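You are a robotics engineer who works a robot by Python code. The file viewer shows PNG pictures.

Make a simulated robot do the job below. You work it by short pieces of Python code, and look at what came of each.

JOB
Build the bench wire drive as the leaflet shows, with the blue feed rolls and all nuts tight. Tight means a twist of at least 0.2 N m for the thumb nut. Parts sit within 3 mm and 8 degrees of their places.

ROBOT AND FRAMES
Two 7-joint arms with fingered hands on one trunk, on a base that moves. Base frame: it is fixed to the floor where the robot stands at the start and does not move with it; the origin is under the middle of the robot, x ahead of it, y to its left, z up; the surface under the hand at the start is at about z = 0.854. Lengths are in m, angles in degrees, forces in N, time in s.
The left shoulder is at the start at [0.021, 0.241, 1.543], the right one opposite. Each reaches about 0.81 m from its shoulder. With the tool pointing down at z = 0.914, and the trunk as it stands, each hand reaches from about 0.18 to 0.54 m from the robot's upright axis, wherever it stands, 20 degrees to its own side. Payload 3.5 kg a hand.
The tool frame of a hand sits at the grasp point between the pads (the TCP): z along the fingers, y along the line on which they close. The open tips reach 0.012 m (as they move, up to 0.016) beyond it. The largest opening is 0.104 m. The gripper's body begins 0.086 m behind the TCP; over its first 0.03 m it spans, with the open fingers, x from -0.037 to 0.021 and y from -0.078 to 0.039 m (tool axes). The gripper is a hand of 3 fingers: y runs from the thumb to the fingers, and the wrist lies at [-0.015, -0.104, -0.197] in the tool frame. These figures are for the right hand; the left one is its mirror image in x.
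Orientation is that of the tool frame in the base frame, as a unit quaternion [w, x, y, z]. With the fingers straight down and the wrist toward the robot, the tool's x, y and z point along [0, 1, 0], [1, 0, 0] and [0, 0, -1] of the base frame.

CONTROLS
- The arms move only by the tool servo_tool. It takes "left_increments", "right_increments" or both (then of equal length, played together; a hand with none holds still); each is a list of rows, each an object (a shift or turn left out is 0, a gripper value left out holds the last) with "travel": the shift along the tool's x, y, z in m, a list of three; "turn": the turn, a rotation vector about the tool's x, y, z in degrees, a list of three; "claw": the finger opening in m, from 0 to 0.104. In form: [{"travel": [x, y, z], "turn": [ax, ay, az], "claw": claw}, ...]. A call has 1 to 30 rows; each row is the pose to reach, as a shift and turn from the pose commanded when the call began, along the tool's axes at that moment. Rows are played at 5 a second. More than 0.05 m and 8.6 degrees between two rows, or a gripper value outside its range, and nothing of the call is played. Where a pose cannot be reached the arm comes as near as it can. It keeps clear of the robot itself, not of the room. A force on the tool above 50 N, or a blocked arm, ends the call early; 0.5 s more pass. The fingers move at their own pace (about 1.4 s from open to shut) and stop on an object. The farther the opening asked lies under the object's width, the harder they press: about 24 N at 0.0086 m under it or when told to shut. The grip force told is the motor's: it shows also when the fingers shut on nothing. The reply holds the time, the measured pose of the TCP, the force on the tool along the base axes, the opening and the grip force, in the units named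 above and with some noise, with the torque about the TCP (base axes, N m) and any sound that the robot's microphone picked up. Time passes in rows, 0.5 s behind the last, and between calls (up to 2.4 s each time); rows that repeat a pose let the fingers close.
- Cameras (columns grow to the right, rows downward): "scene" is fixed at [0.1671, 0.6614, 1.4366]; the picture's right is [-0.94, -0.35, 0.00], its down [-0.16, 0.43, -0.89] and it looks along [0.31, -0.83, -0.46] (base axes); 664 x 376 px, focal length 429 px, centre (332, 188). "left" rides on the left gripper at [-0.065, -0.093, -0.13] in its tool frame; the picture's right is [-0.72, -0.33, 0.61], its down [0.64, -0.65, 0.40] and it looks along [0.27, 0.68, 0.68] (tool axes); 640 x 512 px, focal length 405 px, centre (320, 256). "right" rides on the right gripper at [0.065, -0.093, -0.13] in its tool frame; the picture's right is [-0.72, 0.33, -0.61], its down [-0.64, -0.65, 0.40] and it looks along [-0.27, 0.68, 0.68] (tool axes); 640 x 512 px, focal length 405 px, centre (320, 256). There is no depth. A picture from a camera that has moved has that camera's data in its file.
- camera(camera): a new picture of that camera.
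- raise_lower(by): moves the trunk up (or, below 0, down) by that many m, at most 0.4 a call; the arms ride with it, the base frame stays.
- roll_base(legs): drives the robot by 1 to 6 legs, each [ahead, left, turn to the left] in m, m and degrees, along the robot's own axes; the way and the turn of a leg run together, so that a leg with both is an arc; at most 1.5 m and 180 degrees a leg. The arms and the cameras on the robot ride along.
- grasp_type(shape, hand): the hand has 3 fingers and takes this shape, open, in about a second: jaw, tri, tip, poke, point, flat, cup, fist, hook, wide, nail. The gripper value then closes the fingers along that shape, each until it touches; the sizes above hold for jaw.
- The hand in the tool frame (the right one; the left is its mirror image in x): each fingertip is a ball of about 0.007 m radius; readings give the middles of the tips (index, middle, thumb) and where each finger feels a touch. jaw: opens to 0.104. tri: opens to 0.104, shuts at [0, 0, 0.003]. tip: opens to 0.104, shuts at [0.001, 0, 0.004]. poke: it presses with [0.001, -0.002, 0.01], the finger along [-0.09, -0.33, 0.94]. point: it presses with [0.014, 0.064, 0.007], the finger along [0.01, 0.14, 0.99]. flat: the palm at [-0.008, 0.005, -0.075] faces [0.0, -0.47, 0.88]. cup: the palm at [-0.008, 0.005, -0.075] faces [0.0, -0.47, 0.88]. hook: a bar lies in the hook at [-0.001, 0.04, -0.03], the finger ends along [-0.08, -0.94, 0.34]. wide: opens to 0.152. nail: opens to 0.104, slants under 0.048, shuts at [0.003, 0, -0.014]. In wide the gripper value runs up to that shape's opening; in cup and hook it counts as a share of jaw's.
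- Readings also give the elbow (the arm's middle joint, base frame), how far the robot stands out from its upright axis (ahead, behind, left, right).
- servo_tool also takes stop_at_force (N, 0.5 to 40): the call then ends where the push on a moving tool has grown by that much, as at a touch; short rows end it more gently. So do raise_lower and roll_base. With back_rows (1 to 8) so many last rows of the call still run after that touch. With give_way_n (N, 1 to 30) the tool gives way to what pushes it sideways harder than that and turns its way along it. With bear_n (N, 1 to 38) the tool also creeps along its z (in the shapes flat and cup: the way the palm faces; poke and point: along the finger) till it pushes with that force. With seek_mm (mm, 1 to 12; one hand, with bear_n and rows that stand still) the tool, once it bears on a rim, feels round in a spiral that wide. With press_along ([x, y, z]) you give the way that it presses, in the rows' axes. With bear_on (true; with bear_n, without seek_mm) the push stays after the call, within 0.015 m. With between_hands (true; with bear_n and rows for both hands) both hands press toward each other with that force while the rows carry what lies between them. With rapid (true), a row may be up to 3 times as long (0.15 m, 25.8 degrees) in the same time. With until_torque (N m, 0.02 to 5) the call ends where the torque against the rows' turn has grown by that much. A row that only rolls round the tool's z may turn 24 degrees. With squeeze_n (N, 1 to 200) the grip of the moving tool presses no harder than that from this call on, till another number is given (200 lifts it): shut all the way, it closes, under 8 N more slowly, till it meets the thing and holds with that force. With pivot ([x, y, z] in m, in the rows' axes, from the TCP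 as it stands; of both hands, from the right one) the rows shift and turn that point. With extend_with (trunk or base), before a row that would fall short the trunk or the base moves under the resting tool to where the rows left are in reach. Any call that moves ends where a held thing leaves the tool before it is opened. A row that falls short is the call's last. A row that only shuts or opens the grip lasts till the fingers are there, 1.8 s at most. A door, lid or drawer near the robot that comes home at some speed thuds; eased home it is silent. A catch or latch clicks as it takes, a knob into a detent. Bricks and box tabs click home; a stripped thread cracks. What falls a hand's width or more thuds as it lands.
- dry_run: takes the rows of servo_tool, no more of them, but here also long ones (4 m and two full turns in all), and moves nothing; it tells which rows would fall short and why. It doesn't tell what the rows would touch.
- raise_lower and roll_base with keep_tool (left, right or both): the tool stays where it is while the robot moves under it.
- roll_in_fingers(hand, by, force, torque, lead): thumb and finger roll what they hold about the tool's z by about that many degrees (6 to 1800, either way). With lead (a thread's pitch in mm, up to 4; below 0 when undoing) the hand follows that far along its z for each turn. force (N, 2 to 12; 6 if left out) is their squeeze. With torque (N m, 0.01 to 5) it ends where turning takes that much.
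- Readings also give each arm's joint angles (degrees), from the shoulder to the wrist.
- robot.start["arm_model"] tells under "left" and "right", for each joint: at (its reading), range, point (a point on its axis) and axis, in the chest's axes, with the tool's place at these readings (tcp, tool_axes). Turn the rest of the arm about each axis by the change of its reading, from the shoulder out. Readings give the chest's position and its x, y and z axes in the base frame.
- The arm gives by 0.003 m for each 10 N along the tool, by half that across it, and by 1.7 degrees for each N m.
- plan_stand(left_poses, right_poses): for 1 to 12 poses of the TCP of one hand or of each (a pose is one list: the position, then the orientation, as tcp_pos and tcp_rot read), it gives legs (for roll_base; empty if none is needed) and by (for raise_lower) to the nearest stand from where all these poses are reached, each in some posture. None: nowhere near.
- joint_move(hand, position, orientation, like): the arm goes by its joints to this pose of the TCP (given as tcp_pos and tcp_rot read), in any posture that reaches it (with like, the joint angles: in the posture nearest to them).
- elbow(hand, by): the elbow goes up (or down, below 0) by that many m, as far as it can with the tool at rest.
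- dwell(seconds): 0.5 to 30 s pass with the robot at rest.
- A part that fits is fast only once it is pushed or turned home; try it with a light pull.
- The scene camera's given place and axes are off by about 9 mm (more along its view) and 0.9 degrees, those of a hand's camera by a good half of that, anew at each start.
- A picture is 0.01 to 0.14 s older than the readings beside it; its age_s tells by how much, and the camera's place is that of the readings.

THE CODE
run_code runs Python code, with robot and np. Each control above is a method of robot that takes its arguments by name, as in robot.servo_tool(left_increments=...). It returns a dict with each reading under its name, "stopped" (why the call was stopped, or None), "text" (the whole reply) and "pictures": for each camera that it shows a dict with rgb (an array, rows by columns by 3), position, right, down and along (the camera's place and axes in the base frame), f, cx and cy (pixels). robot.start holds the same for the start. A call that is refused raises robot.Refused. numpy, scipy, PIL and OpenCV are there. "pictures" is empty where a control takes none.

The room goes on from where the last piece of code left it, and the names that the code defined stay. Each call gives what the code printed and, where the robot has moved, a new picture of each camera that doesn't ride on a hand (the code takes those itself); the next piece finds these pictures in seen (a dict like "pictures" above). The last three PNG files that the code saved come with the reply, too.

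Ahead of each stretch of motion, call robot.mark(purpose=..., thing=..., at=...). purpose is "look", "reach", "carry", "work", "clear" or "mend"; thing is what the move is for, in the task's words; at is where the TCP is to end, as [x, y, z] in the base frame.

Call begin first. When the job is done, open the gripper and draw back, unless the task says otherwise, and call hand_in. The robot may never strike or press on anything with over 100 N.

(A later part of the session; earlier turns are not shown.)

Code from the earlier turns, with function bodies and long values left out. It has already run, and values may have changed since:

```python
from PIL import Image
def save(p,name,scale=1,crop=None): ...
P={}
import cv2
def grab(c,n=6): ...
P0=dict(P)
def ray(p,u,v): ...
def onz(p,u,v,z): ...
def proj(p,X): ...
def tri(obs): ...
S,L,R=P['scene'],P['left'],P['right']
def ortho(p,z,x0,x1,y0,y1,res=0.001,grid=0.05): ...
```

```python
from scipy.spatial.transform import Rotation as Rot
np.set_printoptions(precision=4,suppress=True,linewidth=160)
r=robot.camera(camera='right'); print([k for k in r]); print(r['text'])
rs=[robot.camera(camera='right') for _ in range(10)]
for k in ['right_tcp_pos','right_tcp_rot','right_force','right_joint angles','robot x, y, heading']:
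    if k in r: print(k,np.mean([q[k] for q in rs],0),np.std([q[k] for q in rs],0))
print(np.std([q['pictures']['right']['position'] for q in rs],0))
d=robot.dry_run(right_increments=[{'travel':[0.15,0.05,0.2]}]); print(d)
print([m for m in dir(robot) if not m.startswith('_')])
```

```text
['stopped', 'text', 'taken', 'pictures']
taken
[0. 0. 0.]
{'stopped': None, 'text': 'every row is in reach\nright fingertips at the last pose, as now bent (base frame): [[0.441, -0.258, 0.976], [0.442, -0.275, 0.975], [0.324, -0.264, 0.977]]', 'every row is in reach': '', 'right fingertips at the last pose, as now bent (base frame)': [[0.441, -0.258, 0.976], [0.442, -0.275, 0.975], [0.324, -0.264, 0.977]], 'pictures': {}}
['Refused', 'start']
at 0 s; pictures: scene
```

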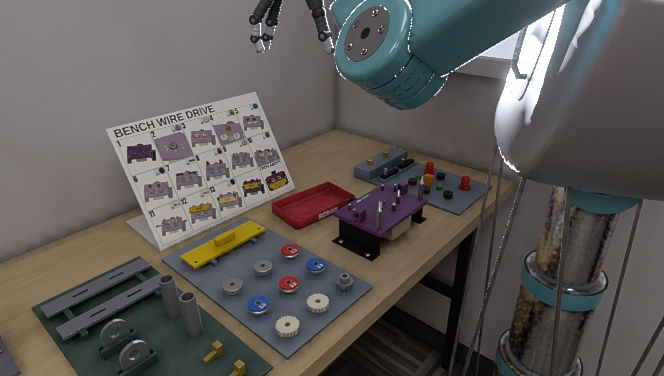

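```python
from scipy.optimize import least_squares
AM=robot.start['arm_model']
def fk(h,q):
    m=AM[h]; Rm=np.eye(3); t=np.zeros(3); pts=[]
    for i in range(7):
        p=np.array(m['point'][i]); a=np.array(m['axis'][i]); a=a/np.linalg.norm(a)
        pts.append(Rm@p+t)
        Ri=Rot.from_rotvec(a*np.radians(q[i]-m['at'][i])).as_matrix()
        t=Rm@(p-Ri@p)+t; Rm=Rm@Ri
    return Rm@np.array(m['tcp'])+t, Rm@np.array(m['tool_axes']).T, np.array(pts)
def ik(h,p,Rt,q0,swiv=None):
    lo,hi=np.array(AM[h]['range']).T
    def f(q):
        a,b,pts=fk(h,q)
        return np.r_[(a-p)*1000,Rot.from_matrix(b.T@Rt).as_rotvec()*200,(q-q0)*0.002]
    s=least_squares(f,np.clip(q0,lo+1,hi-1),bounds=(lo,hi))
    return s.x,np.linalg.norm(s.fun[:6])
TH=np.radians(-20.5)
U=np.array([np.cos(TH),np.sin(TH),0]);V=np.array([-np.sin(TH),np.cos(TH),0]);Z=np.array([0,0,1.])
T=np.stack([U,V,Z],1)   # table->base
def tb(u,v,z): return T@np.array([u,v,z])
def bt(p): return np.array(p)@T
def Rdown(yaw=0):  # tool y along table u turned by yaw
    y=T@np.array([np.cos(np.radians(yaw)),np.sin(np.radians(yaw)),0]); z=-Z; return np.stack([np.cross(y,z),y,z],1)
def quat(Rm):
    q=Rot.from_matrix(Rm).as_quat(); return [q[3],q[0],q[1],q[2]]
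def mat(q): return Rot.from_quat([q[1],q[2],q[3],q[0]]).as_matrix()
pts=dict(pinion=((862,692),(None),0.885),gearA=((795,753),None,.872),gearB=((718,810),None,.872),blueA=((790,659),None,.875),blueB=((646,757),None,.875),grayA=((656,664),None,.872),grayB=((581,710),None,.872),guard=((560,586),None,.89))
for k,(px,_,z) in pts.items(): print(k,bt(onz(S,px[0]/2.5,px[1]/2.5,z)))
def s6(u,v): return (320+u/6,130+v/6)
print('plate corner',[bt(x) if i==0 else x for i,x in enumerate(tri([(S,*s6(372,322)),(R,177/2,617/2)]))])
print('pin1',[bt(x) if i==0 else x for i,x in enumerate(tri([(S,*s6(375,328)),(R,96/2,565/2)]))])
print('pin2',[bt(x) if i==0 else x for i,x in enumerate(tri([(S,*s6(451,326)),(R,45/2,625/2)]))])
print('tube',[bt(x) if i==0 else x for i,x in enumerate(tri([(S,*s6(302,178)),(R,530/2,698/2)]))])
print('nut',[bt(x) if i==0 else x for i,x in enumerate(tri([(S,*s6(555,295)),(R,311/2,897/2)]))])
print('blueA',[bt(x) if i==0 else x for i,x in enumerate(tri([(S,790/2.5,659/2.5),(L,1160/2,903/2)]))])
print('grayB',[bt(x) if i==0 else x for i,x in enumerate(tri([(S,581/2.5,710/2.5),(L,867/2,805/2)]))])
for px in [(88,500),(360,630),(648,415),(372,322)]: print(bt(onz(S,*s6(*px),0.925)))
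```

```text
pinion [0.3501 0.1483 0.885 ]
gearA [0.3529 0.2246 0.872 ]
gearB [0.3548 0.3034 0.872 ]
blueA [0.4316 0.1451 0.875 ]
blueB [0.4322 0.3035 0.875 ]
grayA [0.5155 0.2218 0.872 ]
grayB [0.5156 0.3002 0.872 ]
guard [0.6512 0.2178 0.89  ]
plate corner [array([ 0.48  , -0.1689,  0.927 ]), [array([1.5, 0.7]), array([ 3.6, -4. ])]]
pin1 [array([ 0.4595, -0.1386,  0.9431]), [array([1.2, 0.6]), array([ 3.1, -3.2])]]
pin2 [array([ 0.432 , -0.1539,  0.9477]), [array([1.1, 0.4]), array([ 3.1, -3.2])]]
tube [array([ 0.6142, -0.2992,  0.9139]), [array([1. , 0.7]), array([ 2. , -2.7])]]
nut [array([ 0.4696, -0.3069,  0.8933]), [array([1. , 0.3]), array([ 2. , -3.2])]]
blueA [array([0.4276, 0.149 , 0.8792]), [array([0.2, 0. ]), array([-0.2, -0.2])]]
grayB [array([0.5087, 0.3055, 0.8796]), [array([-0.4, -0.2]), array([0.5, 0.4])]]
[0.4826 0.0249 0.925 ]
[0.3505 0.03   0.925 ]
[ 0.3529 -0.1778  0.925 ]
[ 0.4876 -0.1733  0.925 ]
at 0 s; pictures: none, as the robot has not moved
```

```python
def Rl(yaw): 
    y=np.array([np.cos(np.radians(yaw)),np.sin(np.radians(yaw)),0]); z=-Z; return np.stack([np.cross(y,z),y,z],1)
def family(h,p,Rt,q0,q3s):
    lo,hi=np.array(AM[h]['range']).T; out=[]
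    for q3 in q3s:
        def f(q):
            a,b,pts=fk(h,q); return np.r_[(a-p)*1000,Rot.from_matrix(b.T@Rt).as_rotvec()*200,(q[1]-q3)*0.1]
        s=least_squares(f,np.clip(q0,lo+1,hi-1),bounds=(lo,hi))
        out.append((s.x.round(0),fk(h,s.x)[2][3].round(3),round(np.linalg.norm(s.fun[:6]),1)))
    return out
for dz in [0,0.1,0.2]:
    print('lower',dz)
    ch=np.array([0,0,1.5428-dz])
    for h,p,yaw in [('left',(0.35,0.15,0.88),0),('left',(0.52,0.30,0.87),0),('left',(0.65,0.22,0.89),0),('left',(0.41,-0.11,0.95),-30),('left',(0.41,-0.11,0.95),0),('right',(0.35,-0.43,0.88),0),('right',(0.61,-0.40,0.91),0),('right',(0.37,0.015,0.99),30),('right',(0.41,-0.07,0.95),0),('right',(0.41,-0.07,0.95),90)]:
        q0=np.array([10,20,-20,80,0,-40,20.]) if h=='left' else np.array([10,20,-20,80,0,-40,20.])
        for o in family(h,np.array(p)-ch,Rl(yaw),q0,[20]): print(h,p,yaw,o)
```

```text
lower 0
left (0.35, 0.15, 0.88) 0 (array([ 14.,  20., -67.,  64., -22., -39.,  85.]), array([ 0.102,  0.319, -0.281]), np.float64(0.0))
left (0.52, 0.3, 0.87) 0 (array([ 37.,  11., -69.,  11.,  45.,  -2.,  24.]), array([ 0.21 ,  0.274, -0.234]), np.float64(38.8))
left (0.65, 0.22, 0.89) 0 (array([ 44.,   4., -59.,  11.,  10.,  -9.,  50.]), array([ 0.241,  0.236, -0.207]), np.float64(107.6))
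left (0.41, -0.11, 0.95) -30 (array([ 38., -16., -90.,  29.,  10., -27.,  58.]), array([ 0.193,  0.131, -0.223]), np.float64(0.2))
left (0.41, -0.11, 0.95) 0 (array([ 36., -23., -90.,  23.,  -2., -44.,  92.]), array([ 0.175,  0.096, -0.216]), np.float64(10.6))
right (0.35, -0.43, 0.88) 0 (array([  2.,  20.,   8.,  46.,  62., -24., -55.]), array([ 0.059, -0.348, -0.281]), np.float64(0.0))
right (0.61, -0.4, 0.91) 0 (array([ 41.,  16., -30.,  11.,  61., -10., -31.]), array([ 0.233, -0.311, -0.204]), np.float64(85.3))
right (0.37, 0.015, 0.99) 30 (array([ 37.,  15., -90.,  79.,   5., -47.,  63.]), array([ 0.2  , -0.289, -0.239]), np.float64(0.0))
right (0.41, -0.07, 0.95) 0 (array([ 36.,  15., -90.,  68.,  -1., -53.,  91.]), array([ 0.195, -0.291, -0.242]), np.float64(0.0))
right (0.41, -0.07, 0.95) 90 (array([ 46.,  10., -90.,  36., 118., -40., -94.]), array([ 0.236, -0.267, -0.211]), np.float64(0.1))
lower 0.1
left (0.35, 0.15, 0.88) 0 (array([ -2.,  20., -39.,  95., -14., -53.,  50.]), array([ 0.03 ,  0.327, -0.29 ]), np.float64(0.0))
left (0.52, 0.3, 0.87) 0 (array([ 25.,  20., -28.,  50.,  23., -32.,  12.]), array([ 0.166,  0.331, -0.249]), np.float64(0.0))
left (0.65, 0.22, 0.89) 0 (array([ 53.,   5., -82.,  11.,  53., -15.,  29.]), array([ 0.266,  0.237, -0.177]), np.float64(46.9))
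left (0.41, -0.11, 0.95) -30 (array([ 46.,  -1., -90.,  68.,  16., -52.,  60.]), array([ 0.237,  0.206, -0.209]), np.float64(0.1))
left (0.41, -0.11, 0.95) 0 (array([ 44., -10., -90.,  60.,   7., -71.,  88.]), array([ 0.223,  0.158, -0.21 ]), np.float64(0.1))
right (0.35, -0.43, 0.88) 0 (array([-11.,  20.,  16.,  82.,  38., -43., -26.]), array([-0.004, -0.351, -0.281]), np.float64(0.0))
right (0.61, -0.4, 0.91) 0 (array([ 50.,  19., -37.,  11.,  65., -21., -29.]), array([ 0.257, -0.323, -0.17 ]), np.float64(28.2))
right (0.37, 0.015, 0.99) 30 (array([ 39.,  20., -81., 100.,  12., -64.,  55.]), array([ 0.207, -0.317, -0.226]), np.float64(0.0))
right (0.41, -0.07, 0.95) 0 (array([ 25.,  20., -65.,  94.,  -2., -71.,  67.]), array([ 0.157, -0.319, -0.259]), np.float64(0.0))
right (0.41, -0.07, 0.95) 90 (array([ 34.,  20., -52.,  71.,  71., -62., -64.]), array([ 0.196, -0.322, -0.233]), np.float64(0.0))
lower 0.2
left (0.35, 0.15, 0.88) 0 (array([ -5.,  20., -32., 116.,  -8., -71.,  39.]), array([ 0.02 ,  0.329, -0.29 ]), np.float64(0.0))
left (0.52, 0.3, 0.87) 0 (array([ 18.,  20., -12.,  78.,  18., -56.,   8.]), array([ 0.137,  0.338, -0.262]), np.float64(0.0))
left (0.65, 0.22, 0.89) 0 (array([ 64.,   6., -91.,  13.,  77., -28.,  16.]), array([ 0.292,  0.241, -0.133]), np.float64(1.4))
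left (0.41, -0.11, 0.95) -30 (array([ 58.,   3., -90.,  86.,  25., -66.,  62.]), array([ 0.275,  0.228, -0.163]), np.float64(0.0))
left (0.41, -0.11, 0.95) 0 (array([ 56.,  -6., -90.,  80.,  19., -86.,  89.]), array([ 0.265,  0.181, -0.168]), np.float64(0.1))
right (0.35, -0.43, 0.88) 0 (array([-13.,  20.,  23., 104.,  35., -63., -19.]), array([-0.019, -0.354, -0.278]), np.float64(0.0))
right (0.61, -0.4, 0.91) 0 (array([ 45.,  20.,  -3.,  38.,  27., -49., -18.]), array([ 0.241, -0.342, -0.181]), np.float64(0.0))
right (0.37, 0.015, 0.99) 30 (array([ 43.,  20., -72., 114.,  20., -81.,  50.]), array([ 0.225, -0.318, -0.209]), np.float64(0.0))
right (0.41, -0.07, 0.95) 0 (array([ 27.,  20., -56., 110.,   2., -88.,  59.]), array([ 0.166, -0.321, -0.253]), np.float64(0.0))
right (0.41, -0.07, 0.95) 90 (array([ 32.,  20., -39.,  89.,  64., -80., -53.]), array([ 0.193, -0.327, -0.233]), np.float64(0.0))
at 0 s; pictures: none, as the robot has not moved
```

```python
# nominal camera mounts from start data
def tcp_from_model(h):
    m=AM[h]; Cx=np.array(robot.start['chest axes']).T
    return Cx@np.array(m['tcp'])+np.array(robot.start['chest position']), Cx@np.array(m['tool_axes']).T
def camR(p):
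    M=np.stack([p['right'],p['down'],p['along']],1); u,s,vt=np.linalg.svd(M); return u@vt
MNT={}
for h in ['left','right']:
    p,Rm=tcp_from_model(h); u,s,vt=np.linalg.svd(Rm); Rm=u@vt
    print(h,Rm.T@(P0[h]['position']-p)); print((Rm.T@camR(P0[h])).T)
    Rq=mat(robot.start[h+'_tcp_rot']); print((Rq.T@camR(P0[h])).T)
Rn=np.array([[-0.7195,0.3263,-0.6131],[-0.6405,-0.6533,0.4037],[-0.2688,0.6832,0.679]]).T
u_,s_,vt_=np.linalg.svd(Rn);Rn=u_@vt_
Mx=np.diag([-1,1,1.])
MNT['right']=(np.array([0.065,-0.093,-0.13]),Rn); MNT['left']=(np.array([-0.065,-0.093,-0.13]),Mx@Rn@Mx)
print(MNT['left'][1].T)
def vcam(h,p,Rm):
    t,Rc=MNT[h]; Rw=Rm@Rc
    return dict(position=p+Rm@t,right=Rw[:,0],down=Rw[:,1],along=Rw[:,2],f=404.6,cx=320.,cy=256.)
LBL,LBR,LTL,LTR=[bt(x) for x in ([0.8226,0.0385,0.8536],[0.6523,-0.3376,0.858],[0.9602,-0.0171,1.1165],[0.793,-0.3959,1.115])]
def leaf(s,t): return (LBL*(1-s)+LBR*s)*(1-t)+(LTL*(1-s)+LTR*s)*t
nrm=np.cross(LBR-LBL,LTL-LBL);nrm/=np.linalg.norm(nrm);print(nrm)
def lookpose(h,tgt,frm,px,R0):
    t,Rc=MNT[h]; d=np.array([(px[0]-320)/404.6,(px[1]-256)/404.6,1]);d/=np.linalg.norm(d)
    a=R0@Rc@d; b=(tgt-frm)/np.linalg.norm(tgt-frm); ax=np.cross(a,b)
    Rm=Rot.from_rotvec(ax/np.linalg.norm(ax)*np.arccos(a@b)).as_matrix()@R0
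    return frm-Rm@t,Rm
ch=np.array([0,0,1.3428])
qL=np.array(AM['left']['at']);qR=np.array(AM['right']['at'])
LOOK=[]
for s in [0.8,0.38]:
    tg=leaf(s,0.45); n=nrm+np.array([0,0.1,0.15]); n/=np.linalg.norm(n)
    p,Rm=lookpose('left',tg,tg+0.26*n,(465,215),Rl(0)); LOOK.append((p,Rm))
    c=vcam('left',p,Rm); print(p,Rm[:,2],Rm[:,1],[proj(c,leaf(s+a,b)).round() for a,b in [(-.2,0.02),(.2,0.02),(.2,.9),(-.2,.9)]],'dist',(p-LBL)@nrm)
    q,e=ik('left',p-ch,Rm,qL);print(q,e,fk('left',q)[2][3])
plate=np.array([[.35,.028,.925],[.35,-.172,.925],[.48,-.172,.925],[.48,.028,.925],[.37,.015,.99],[.37,-.16,.99]])
for p,yaw in [((0.42,-0.20,1.05),50),((0.40,-0.19,1.04),30),((0.38,-0.18,1.04),20),((0.40,-0.20,1.06),35),((0.42,-0.22,1.08),45)]:
    c=vcam('right',np.array(p),Rl(yaw)); print(p,yaw,proj(c,plate).round().tolist())
    q,e=ik('right',np.array(p)-ch,Rl(yaw),qR);print(q,e,fk('right',q)[2][3])
```

```text
left [-0.0655 -0.0907 -0.1299]
[[-0.719  -0.3266  0.6135]
 [ 0.641  -0.6526  0.4039]
 [ 0.2685  0.6837  0.6786]]
[[-0.719  -0.3263  0.6136]
 [ 0.6407 -0.6532  0.4035]
 [ 0.2692  0.6833  0.6787]]
right [ 0.0656 -0.0917 -0.1302]
[[-0.7198  0.3264 -0.6126]
 [-0.6402 -0.6534  0.4041]
 [-0.2684  0.6831  0.6792]]
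[[-0.7198  0.3264 -0.6126]
 [-0.6402 -0.6534  0.4041]
 [-0.2684  0.6831  0.6792]]
[[-0.7194 -0.3263  0.6131]
 [ 0.6404 -0.6533  0.4038]
 [ 0.2688  0.6832  0.679 ]]
[-0.8687  0.0639  0.4912]
[0.7266 0.08   1.024 ] [ 0.2892 -0.0982 -0.9522] [ 0.9552 -0.0351  0.2938] [array([480., 453.]), array([742., 307.]), array([442., -62.]), array([230., 131.])] dist 0.09455549909403778
[ 72.0224  -6.737  -76.335   11.3485  46.9749 -23.1159  34.8489] 3.896098998869549 [ 0.3039  0.1774 -0.0849]
[0.7375 0.2532 1.0233] [ 0.2892 -0.0982 -0.9522] [ 0.9552 -0.0351  0.2938] [array([481., 452.]), array([742., 308.]), array([441., -64.]), array([228., 130.])] dist 0.09575262945719006
[ 69.4102   8.4039 -40.0601  11.3405  56.5085 -24.3571 -12.9653] 3.78603988867467 [ 0.3096  0.2663 -0.0852]
(0.42, -0.2, 1.05) 50 [[67.0, 75.0], [64.0, 355.0], [267.0, 340.0], [231.0, 126.0], [123.0, 29.0], [139.0, 293.0]]
[ 23.0425  35.3323 -17.5899 114.9596  56.8502 -84.9252 -14.7096] 0.0001480490004273317 [ 0.1435 -0.4078 -0.2204]
(0.4, -0.19, 1.04) 30 [[-34.0, 84.0], [104.0, 401.0], [281.0, 314.0], [170.0, 94.0], [28.0, 18.0], [175.0, 332.0]]
[ 16.0525  33.2609 -19.0054 125.9009  38.358  -86.4108   8.6053] 0.00014146757583349817 [ 0.1173 -0.3981 -0.2398]
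(0.38, -0.18, 1.04) 20 [[-58.0, 110.0], [151.0, 409.0], [292.0, 299.0], [147.0, 88.0], [7.0, 38.0], [216.0, 341.0]]
[ 12.5464  29.474  -20.4061 132.4275  26.8975 -92.2558  19.0253] 0.00016831165296762526 [ 0.1044 -0.3801 -0.2553]
(0.4, -0.2, 1.06) 35 [[-3.0, 90.0], [90.0, 381.0], [267.0, 318.0], [181.0, 108.0], [55.0, 35.0], [156.0, 317.0]]
[ 18.8163  36.5357 -17.3161 125.6877  46.3428 -87.0236   4.7514] 0.00014325117763736502 [ 0.1258 -0.4132 -0.2254]
(0.42, -0.22, 1.08) 45 [[26.0, 80.0], [47.0, 344.0], [238.0, 319.0], [192.0, 119.0], [76.0, 35.0], [110.0, 285.0]]
[ 24.7701  38.5395 -15.0575 117.8771  58.4631 -87.503   -8.5802] 0.00015248450916749575 [ 0.146  -0.4226 -0.2069]
at 0 s; pictures: none, as the robot has not moved
```

```python
from scipy.spatial.transform import Slerp
ST={'last':robot.start}; LOG=[]
def upd(r,show=True,hs=('left','right')):
    ST['last']=r; LOG.append({k:v for k,v in r.items() if k!='pictures'})
    if show:
        print('t',r.get('clock'),'stopped:',r.get('stopped'))
        for h in hs:
            if h+'_tcp_pos' in r:
                Rm=mat(r[h+'_tcp_rot']); y=bt(Rm[:,1]); z=bt(Rm[:,2])
                print(' ',h,bt(r[h+'_tcp_pos']).round(4),'yaw %.1f'%np.degrees(np.arctan2(y[1],y[0])),'z',z.round(3),'F',bt(r[h+'_force']).round(1),'M',r[h+'_wrist_torque'],'open',r[h+'_opening'],'grip',r[h+'_finger_force'],'q',r[h+'_joint angles'],'elb',bt(r[h+'_elbow']).round(3))
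        known=set(robot.start)|{'text'}
        ex={k:v for k,v in r.items() if k not in known}
        if ex: print('  extra',ex)
    return r
def pose(h):
    r=ST['last']; return np.array(r[h+'_tcp_pos']),mat(r[h+'_tcp_rot'])
def mkrows(h,wps,vmax=0.04,amax=7.0,start=None):
    p0,R0=start if start is not None else pose(h)
    rows=[];pp,Rp=p0,R0;cl=ST['last'][h+'_opening']
    for w in wps:
        p,Rm=np.array(w[0]),w[1]; o=w[2] if len(w)>2 else {}
        ang=np.degrees(Rot.from_matrix(Rp.T@Rm).magnitude())
        n=o.get('n') or max(1,int(np.ceil(max(np.linalg.norm(p-pp)/o.get('v',vmax),ang/amax))))
        sl=Slerp([0,1],Rot.from_matrix([Rp,Rm]))
        for i in range(1,n+1):
            f=i/n; pi=pp+(p-pp)*f; Ri=sl(f).as_matrix()
            row={'travel':(R0.T@(pi-p0)).round(5).tolist(),'turn':np.degrees(Rot.from_matrix(R0.T@Ri).as_rotvec()).round(3).tolist()}
            if 'claw' in o: row['claw']=float(o['claw'])
            rows.append(row)
        pp,Rp=p,Rm
    return rows
def pad(rows,n): return rows+[dict(rows[-1]) for _ in range(n-len(rows))]
def go(left=None,right=None,dry=False,show=True,**kw):
    a={}
    if left: a['left_increments']=mkrows('left',left)
    if right: a['right_increments']=mkrows('right',right)
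    n=max(len(v) for v in a.values()); a={k:pad(v,n) for k,v in a.items()}
    if dry: print(n,robot.dry_run(**a)['text']); return
    return upd(robot.servo_tool(**a,**kw),show,[k.split('_')[0] for k in a])
LOOK=[]
for s in [0.78,0.38]:
    tg=leaf(s,0.45); n=nrm+np.array([0,0.1,0.1]); n/=np.linalg.norm(n)
    p,Rm=lookpose('left',tg,tg+0.29*n,(450,225),Rl(0)); LOOK.append((p,Rm))
    q,e=ik('left',p-ch,Rm,qL);print(p,q,e,(p-LBL)@nrm)
up=np.array([0,0,0.2])
wl=[(LOOK[0][0]+up,LOOK[0][1])]; wr=[(np.array([0.42,-0.20,1.05])+up,Rl(45))]
go(left=wl,right=wr,dry=True)
```

```text
[0.7023 0.0866 1.0363] [ 56.7773   3.9299 -42.5636  46.2517  14.8866 -39.4007  33.282 ] 0.0002802759599563896 0.12208717951617902
[0.7127 0.2516 1.0356] [ 55.265   17.5809 -30.8116  44.2307  38.6064 -35.9765   2.4732] 0.0004691489293176107 0.12322730367156214
7 every row is in reach
left fingertips at the last pose, as now bent (base frame): [[0.758, 0.077, 1.253], [0.761, 0.094, 1.25], [0.648, 0.091, 1.214]]
right fingertips at the last pose, as now bent (base frame): [[0.457, -0.154, 1.247], [0.47, -0.165, 1.246], [0.378, -0.241, 1.248]]
at 0 s; pictures: scene
```

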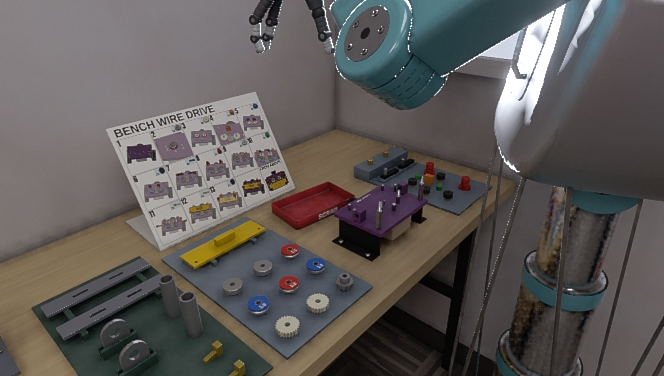

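```python
robot.mark(purpose='look',thing='leaflet and drive base',at=tb(*LOOK[0][0]).tolist())
r=go(left=wl,right=wr)
print(r['text'])
VIEWS=[]
def snap(h,n=5,name=None,scale=2):
    p=grab(h,n); p['hand']=h
    if h!='scene': p['tcp']=pose(h); p['read']=LOG[-1]
    p['id']=len(VIEWS); VIEWS.append(p)
    if name: save(p,name,scale)
    print('view',p['id'],h)
    return p
for h in ['scene','left','right']:
    p=dict(P0[h]); p['hand']=h; p['id']=len(VIEWS); p['read']={k:v for k,v in robot.start.items() if k!='pictures'}
    if h!='scene': p['tcp']=(np.array(robot.start[h+'_tcp_pos']),mat(robot.start[h+'_tcp_rot']))
    VIEWS.append(p)
a=snap('left',name='l.png');b=snap('right',name='r.png')
```

```text
t 2.1 stopped: None
  left [0.6276 0.328  1.2375] yaw 16.7 z [ 0.347 -0.013 -0.938] F [ 0.3 -0.3  0.7] M [0.01, -0.02, -0.01] open 0.1038 grip 0.1 q [57.6, 5.4, -46.2, 47.1, 16.5, -39.2, 35.8] elb [0.18  0.335 1.396]
  right [ 0.4625 -0.0408  1.2514] yaw 65.6 z [-0.002  0.004 -1.   ] F [1.9 0.2 0.3] M [0.01, 0.0, 0.0] open 0.1035 grip 0.0 q [26.7, 44.1, -27.3, 117.4, 57.6, -76.1, -3.0] elb [ 0.289 -0.363  1.353]
  extra {"left joints allow a turn about the tool's z of": [20.0, -40.0], "right joints allow a turn about the tool's z of": [70.0, -180.0]}
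clock: 2.1
left_tcp_pos: [0.7027, 0.0874, 1.2375]
left_tcp_rot: [0.16, 0.725, 0.666, 0.074]
left_force: [0.2, -0.4, 0.7]
left_wrist_torque: [0.01, -0.02, -0.01]
left_opening: 0.1038
left_finger_force: 0.1
left_shape: jaw
left_fingertips: [[-0.0065, 0.0582, 0.0035], [0.0111, 0.0593, 0.0034], [0.0, -0.0588, 0.0019]]
left_joint angles: [57.6, 5.4, -46.2, 47.1, 16.5, -39.2, 35.8]
left_elbow: [0.2864, 0.2507, 1.3956]
right_tcp_pos: [0.4189, -0.2002, 1.2514]
right_tcp_rot: [-0.001, 0.382, 0.924, 0.002]
right_force: [1.8, -0.5, 0.3]
right_wrist_torque: [0.01, 0.0, 0.0]
right_opening: 0.1035
right_finger_force: 0.0
right_shape: jaw
right_fingertips: [[0.0059, 0.0579, 0.0028], [-0.0103, 0.0587, 0.0041], [-0.0001, -0.0589, 0.0019]]
right_joint angles: [26.7, 44.1, -27.3, 117.4, 57.6, -76.1, -3.0]
right_elbow: [0.1438, -0.4409, 1.3533]
left joints allow a turn about the tool's z of: [20.0, -40.0]
right joints allow a turn about the tool's z of: [70.0, -180.0]
trunk travel left (down, up): [-0.637, 0.117]
robot x, y, heading: [-0.0009, 0.0001, 0.0]
stands out: [0.772, 0.24, 0.325, 0.518]
chest position: [0.0, -0.0005, 1.5429]
chest axes: [[1.0, 0.0, -0.0026], [0.0, 1.0, 0.0002], [0.0026, -0.0002, 1.0]]
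view 3 left
view 4 right
at 2 s; pictures: scene, l.png, r.png
```

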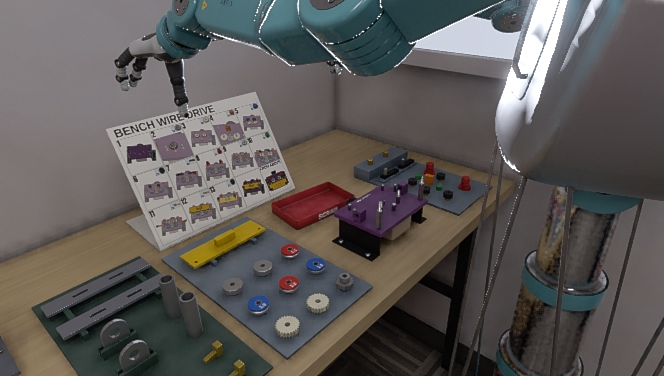

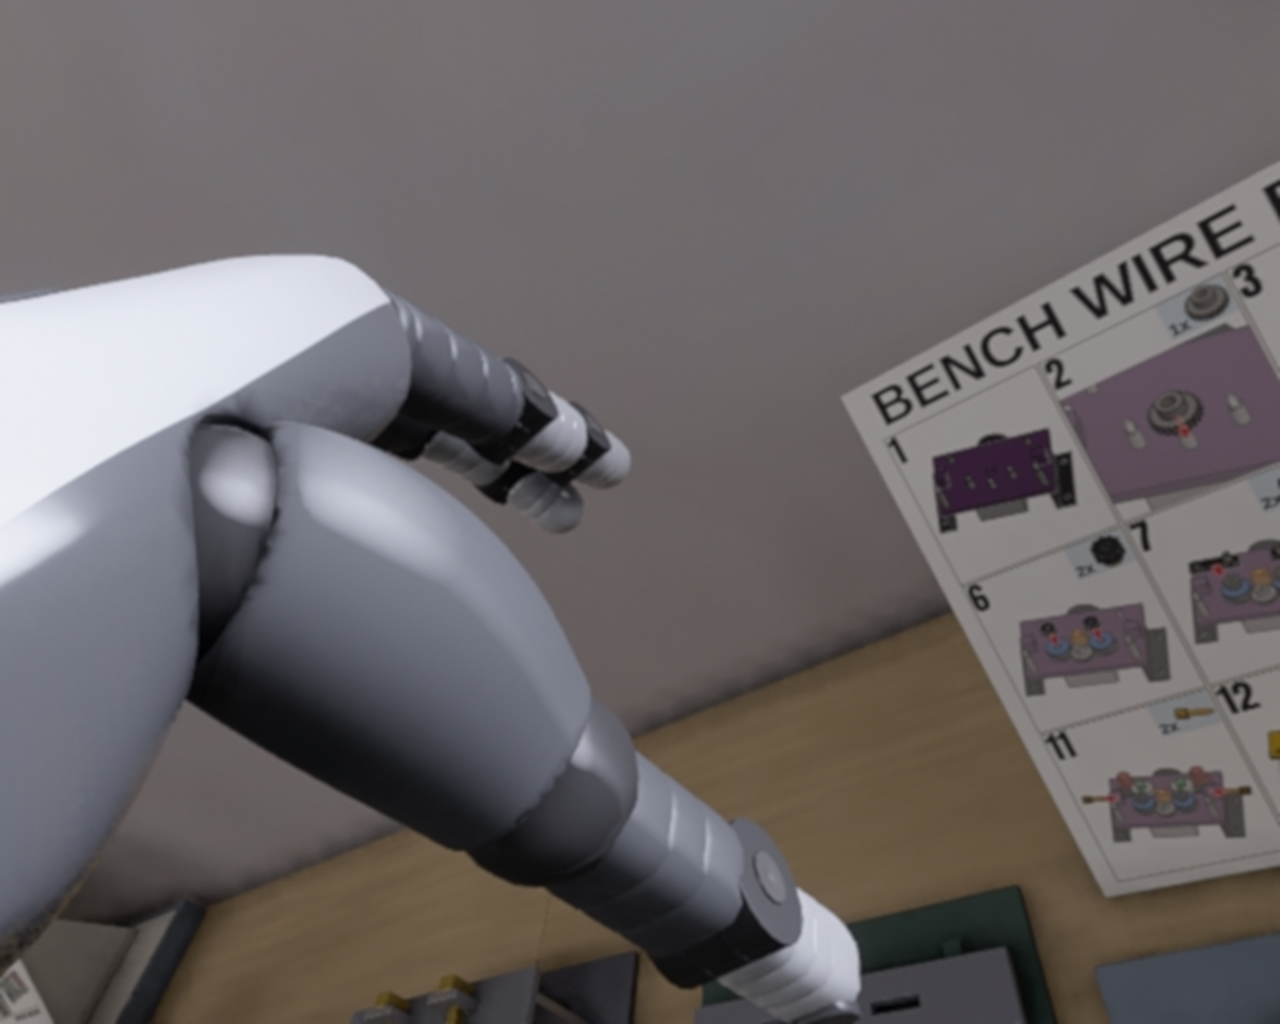

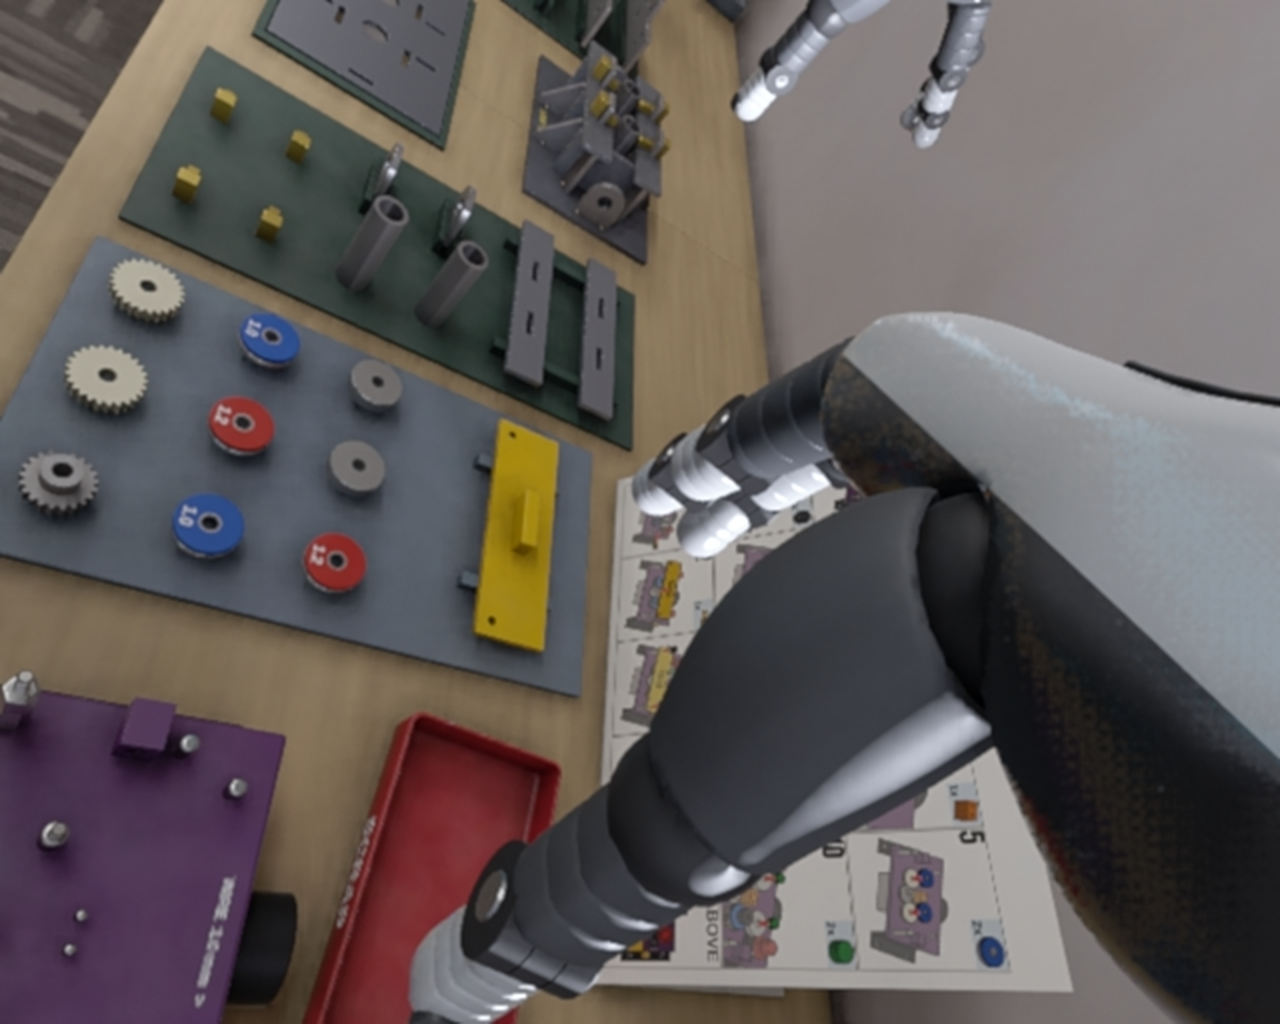

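```python
robot.mark(purpose='reach',thing='bench with the wire drive base',at=tb(0.42,-0.20,1.05).tolist())
upd(robot.elbow(hand='right',by=-0.06),hs=['right'])
r=upd(robot.roll_base(legs=[[0,0,-20.5]])); print(r['robot x, y, heading'],r['stands out'])
a=snap('left',name='l.png');b=snap('right',name='r.png')
```

```text
t 3.4 stopped: None
  right [ 0.4633 -0.0406  1.2508] yaw 65.5 z [ 0.     0.004 -1.   ] F [-0.7  0.3  0.1] M [0.04, 0.03, 0.0] open 0.1035 grip 0.0 q [19.2, 24.8, -8.7, 117.3, 47.2, -93.5, -16.2] elb [ 0.259 -0.294  1.29 ]
t 5.1 stopped: None
  left [0.7028 0.0882 1.236 ] yaw -3.8 z [ 0.322 -0.133 -0.937] F [-0.1  0.4 -0.3] M [0.0, -0.01, -0.06] open 0.1038 grip 0.2 q [57.6, 5.5, -46.2, 47.3, 16.5, -39.4, 35.9] elb [0.282 0.248 1.395]
  right [ 0.4196 -0.1988  1.2516] yaw 44.9 z [ 0.001  0.004 -1.   ] F [ 0.1 -0.4 -0.2] M [0.0, -0.02, -0.01] open 0.1035 grip 0.2 q [19.3, 24.8, -8.8, 117.4, 47.2, -93.5, -16.1] elb [ 0.137 -0.365  1.291]
[0.0024, 0.0009, -20.6] [0.772, 0.24, 0.326, 0.43]
view 5 left
view 6 right
at 5 s; pictures: scene, l.png, r.png
```

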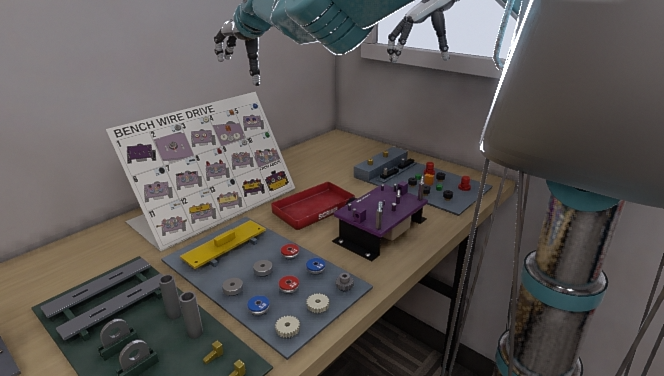

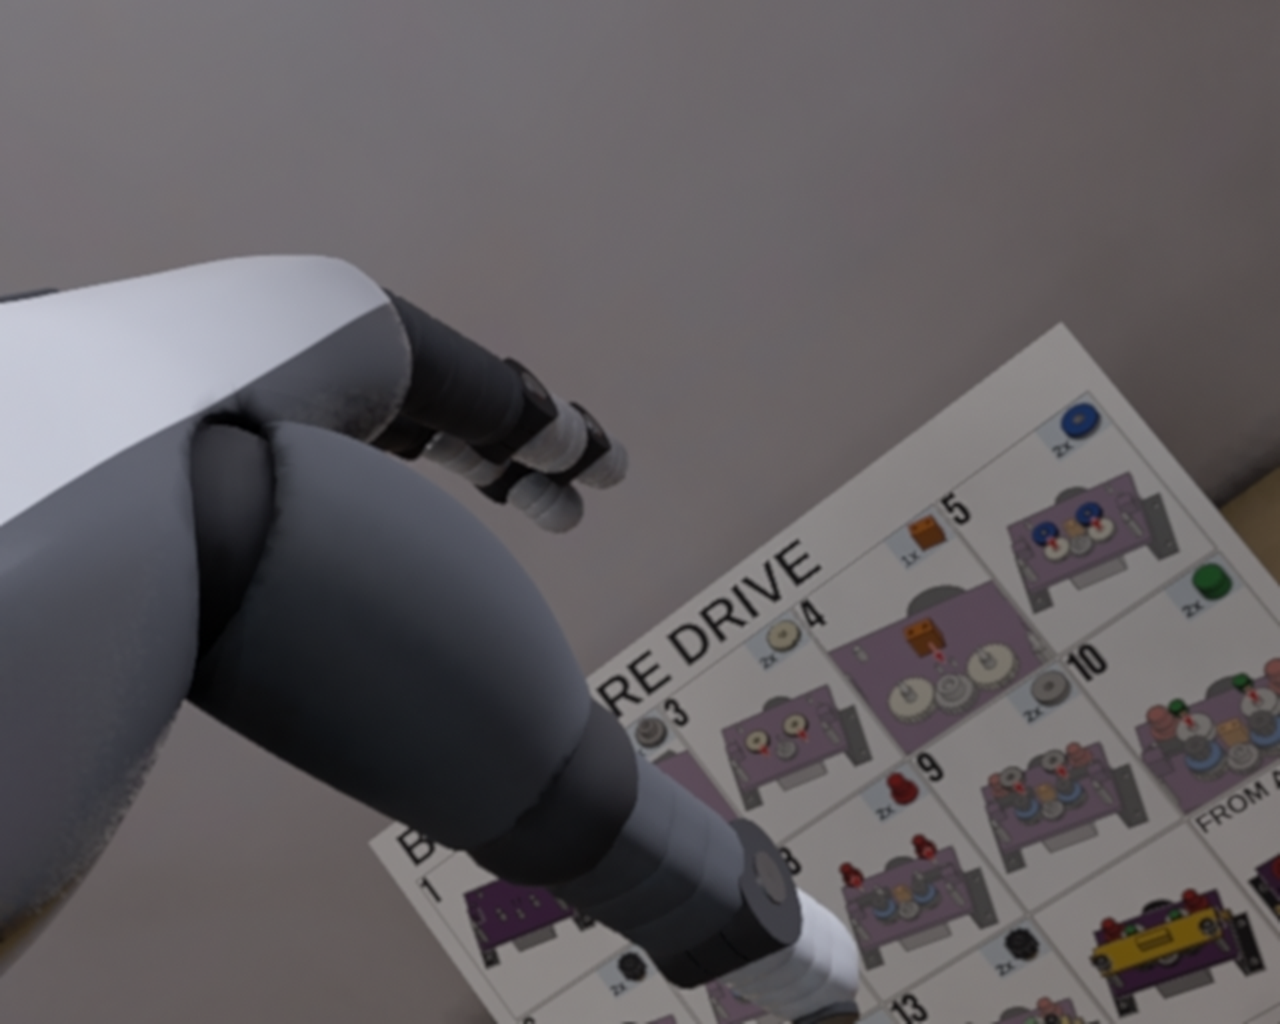

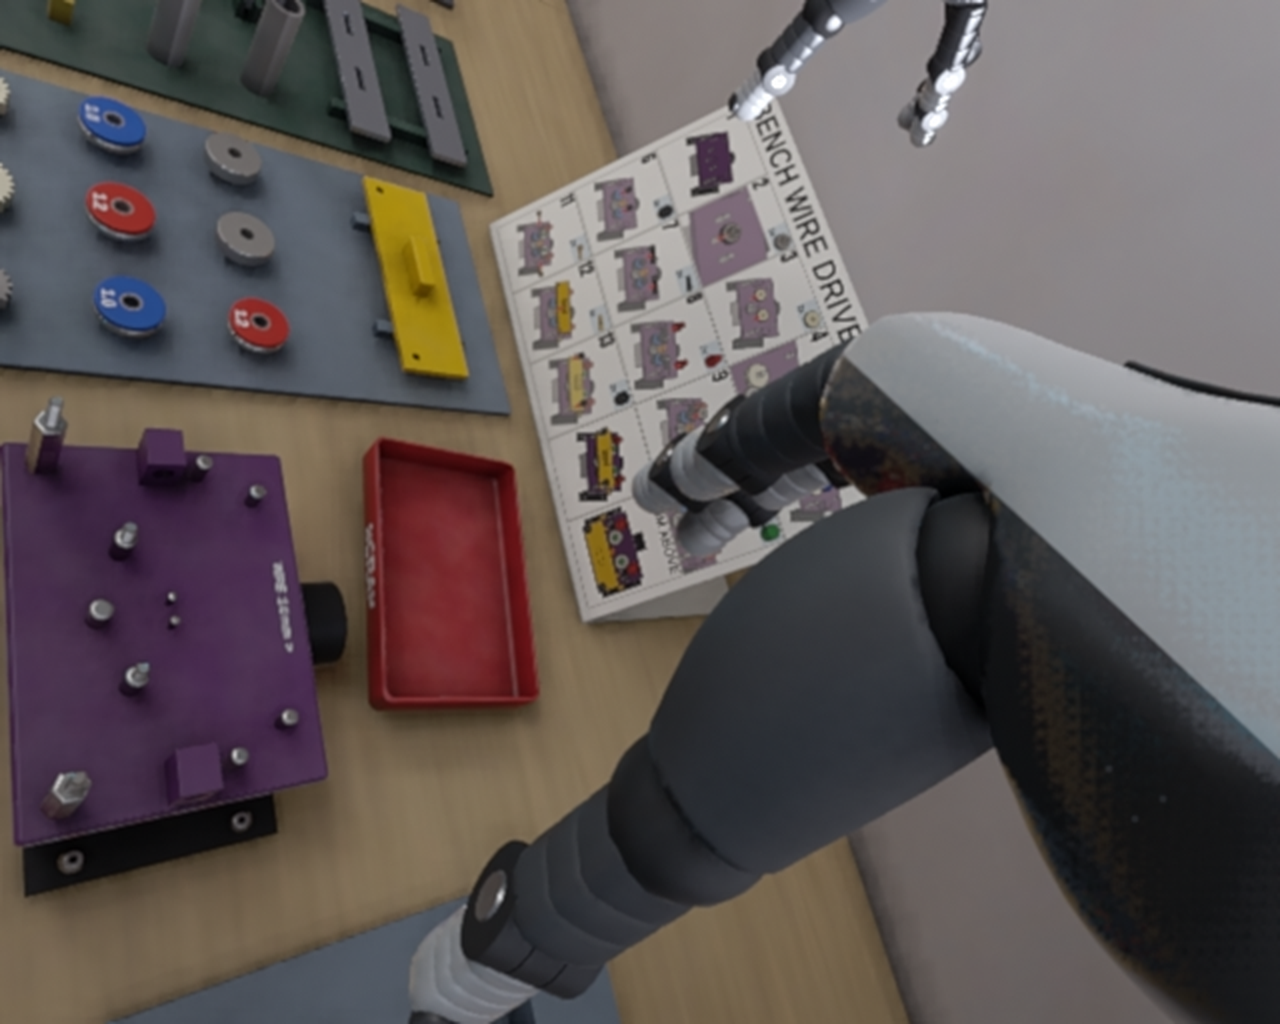

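```python
r=upd(robot.raise_lower(by=-0.2)); print(r['chest position'],r['chest axes'],r['stands out'])
a=snap('left',8,name='l.png');b=snap('right',8,name='r.png')
```

```text
t 8.1 stopped: None
  left [0.7021 0.0874 1.0387] yaw -3.9 z [ 0.323 -0.134 -0.937] F [-0.6  1.1 -0.1] M [0.0, 0.01, 0.02] open 0.1038 grip 0.0 q [51.1, -0.1, -25.2, 55.9, 5.8, -45.6, 22.7] elb [0.278 0.228 1.16 ]
  right [ 0.4203 -0.1991  1.0516] yaw 44.7 z [ 0.003  0.003 -1.   ] F [-0.7  0.4  0. ] M [0.0, 0.0, 0.02] open 0.1035 grip 0.1 q [24.2, 40.8, -20.9, 121.1, 55.4, -81.0, -4.2] elb [ 0.147 -0.429  1.131]
[0.0143, -0.0064, 1.341] [[0.9352, -0.3514, -0.0445], [0.3518, 0.9361, 0.0], [0.0416, -0.0157, 0.999]] [0.772, 0.24, 0.3, 0.506]
view 7 left
view 8 right
at 8 s; pictures: scene, l.png, r.png
```

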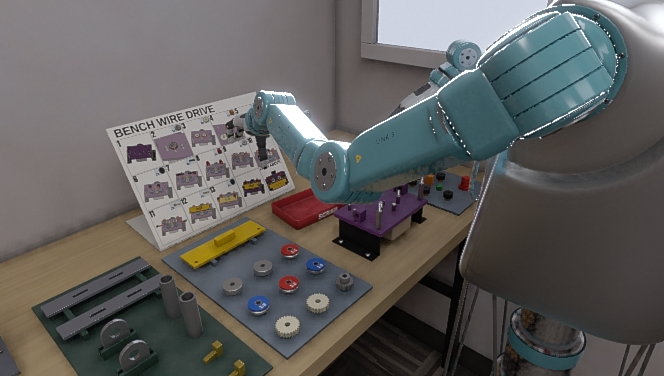

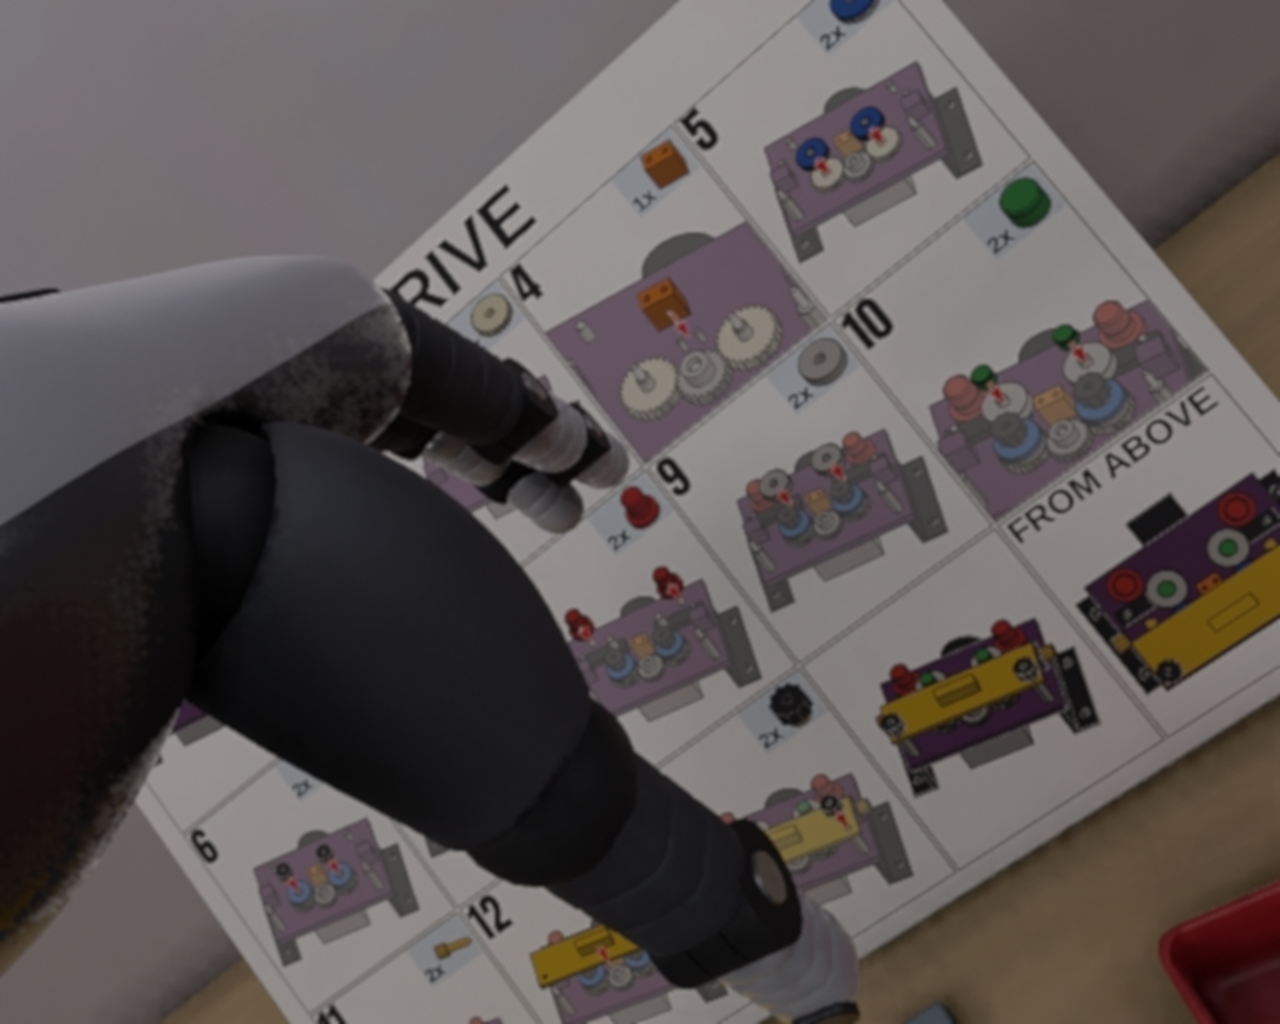

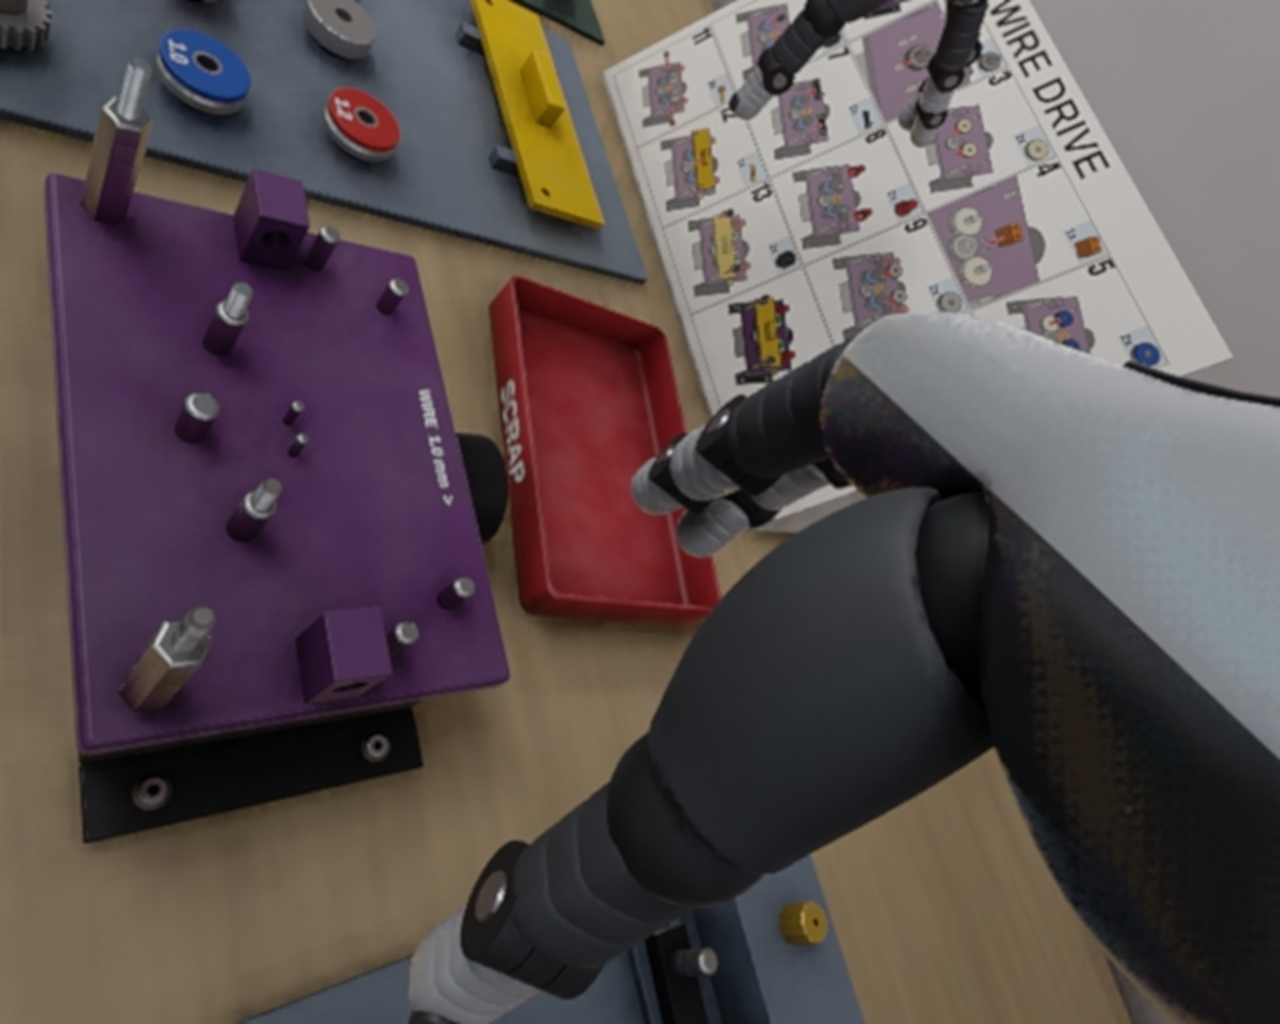

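```python
def leafview(p,s0,s1,t0,t1,res=0.00015):
    W=np.linalg.norm(LBR-LBL);H=np.linalg.norm(LTL-LBL)
    ss=np.arange(s0,s1,res/W);tt=np.arange(t1,t0,-res/H)
    Sg,Tg=np.meshgrid(ss,tt)
    pts=leaf(Sg[...,None],Tg[...,None]).reshape(-1,3)@T.T
    uv=proj(p,pts).reshape(Sg.shape+(2,)).astype(np.float32)
    im=cv2.remap(p['rgb'],uv[...,0]-0.5,uv[...,1]-0.5,cv2.INTER_LANCZOS4).astype(float)
    im=im+1.0*(im-cv2.GaussianBlur(im,(0,0),6))
    im=255*(np.clip(im,0,255)/np.percentile(im,98))**0.8
    return Image.fromarray(np.clip(im,0,255).astype(np.uint8))
a=VIEWS[7]
leafview(a,0.55,1.02,0.0,0.35,0.00013).save('a.png')
leafview(a,0.55,1.02,0.28,0.62,0.00013).save('b.png')
leafview(a,0.55,1.02,0.56,0.92,0.00013).save('c.png')
```

```text
at 8 s; pictures: a.png, b.png, c.png
```

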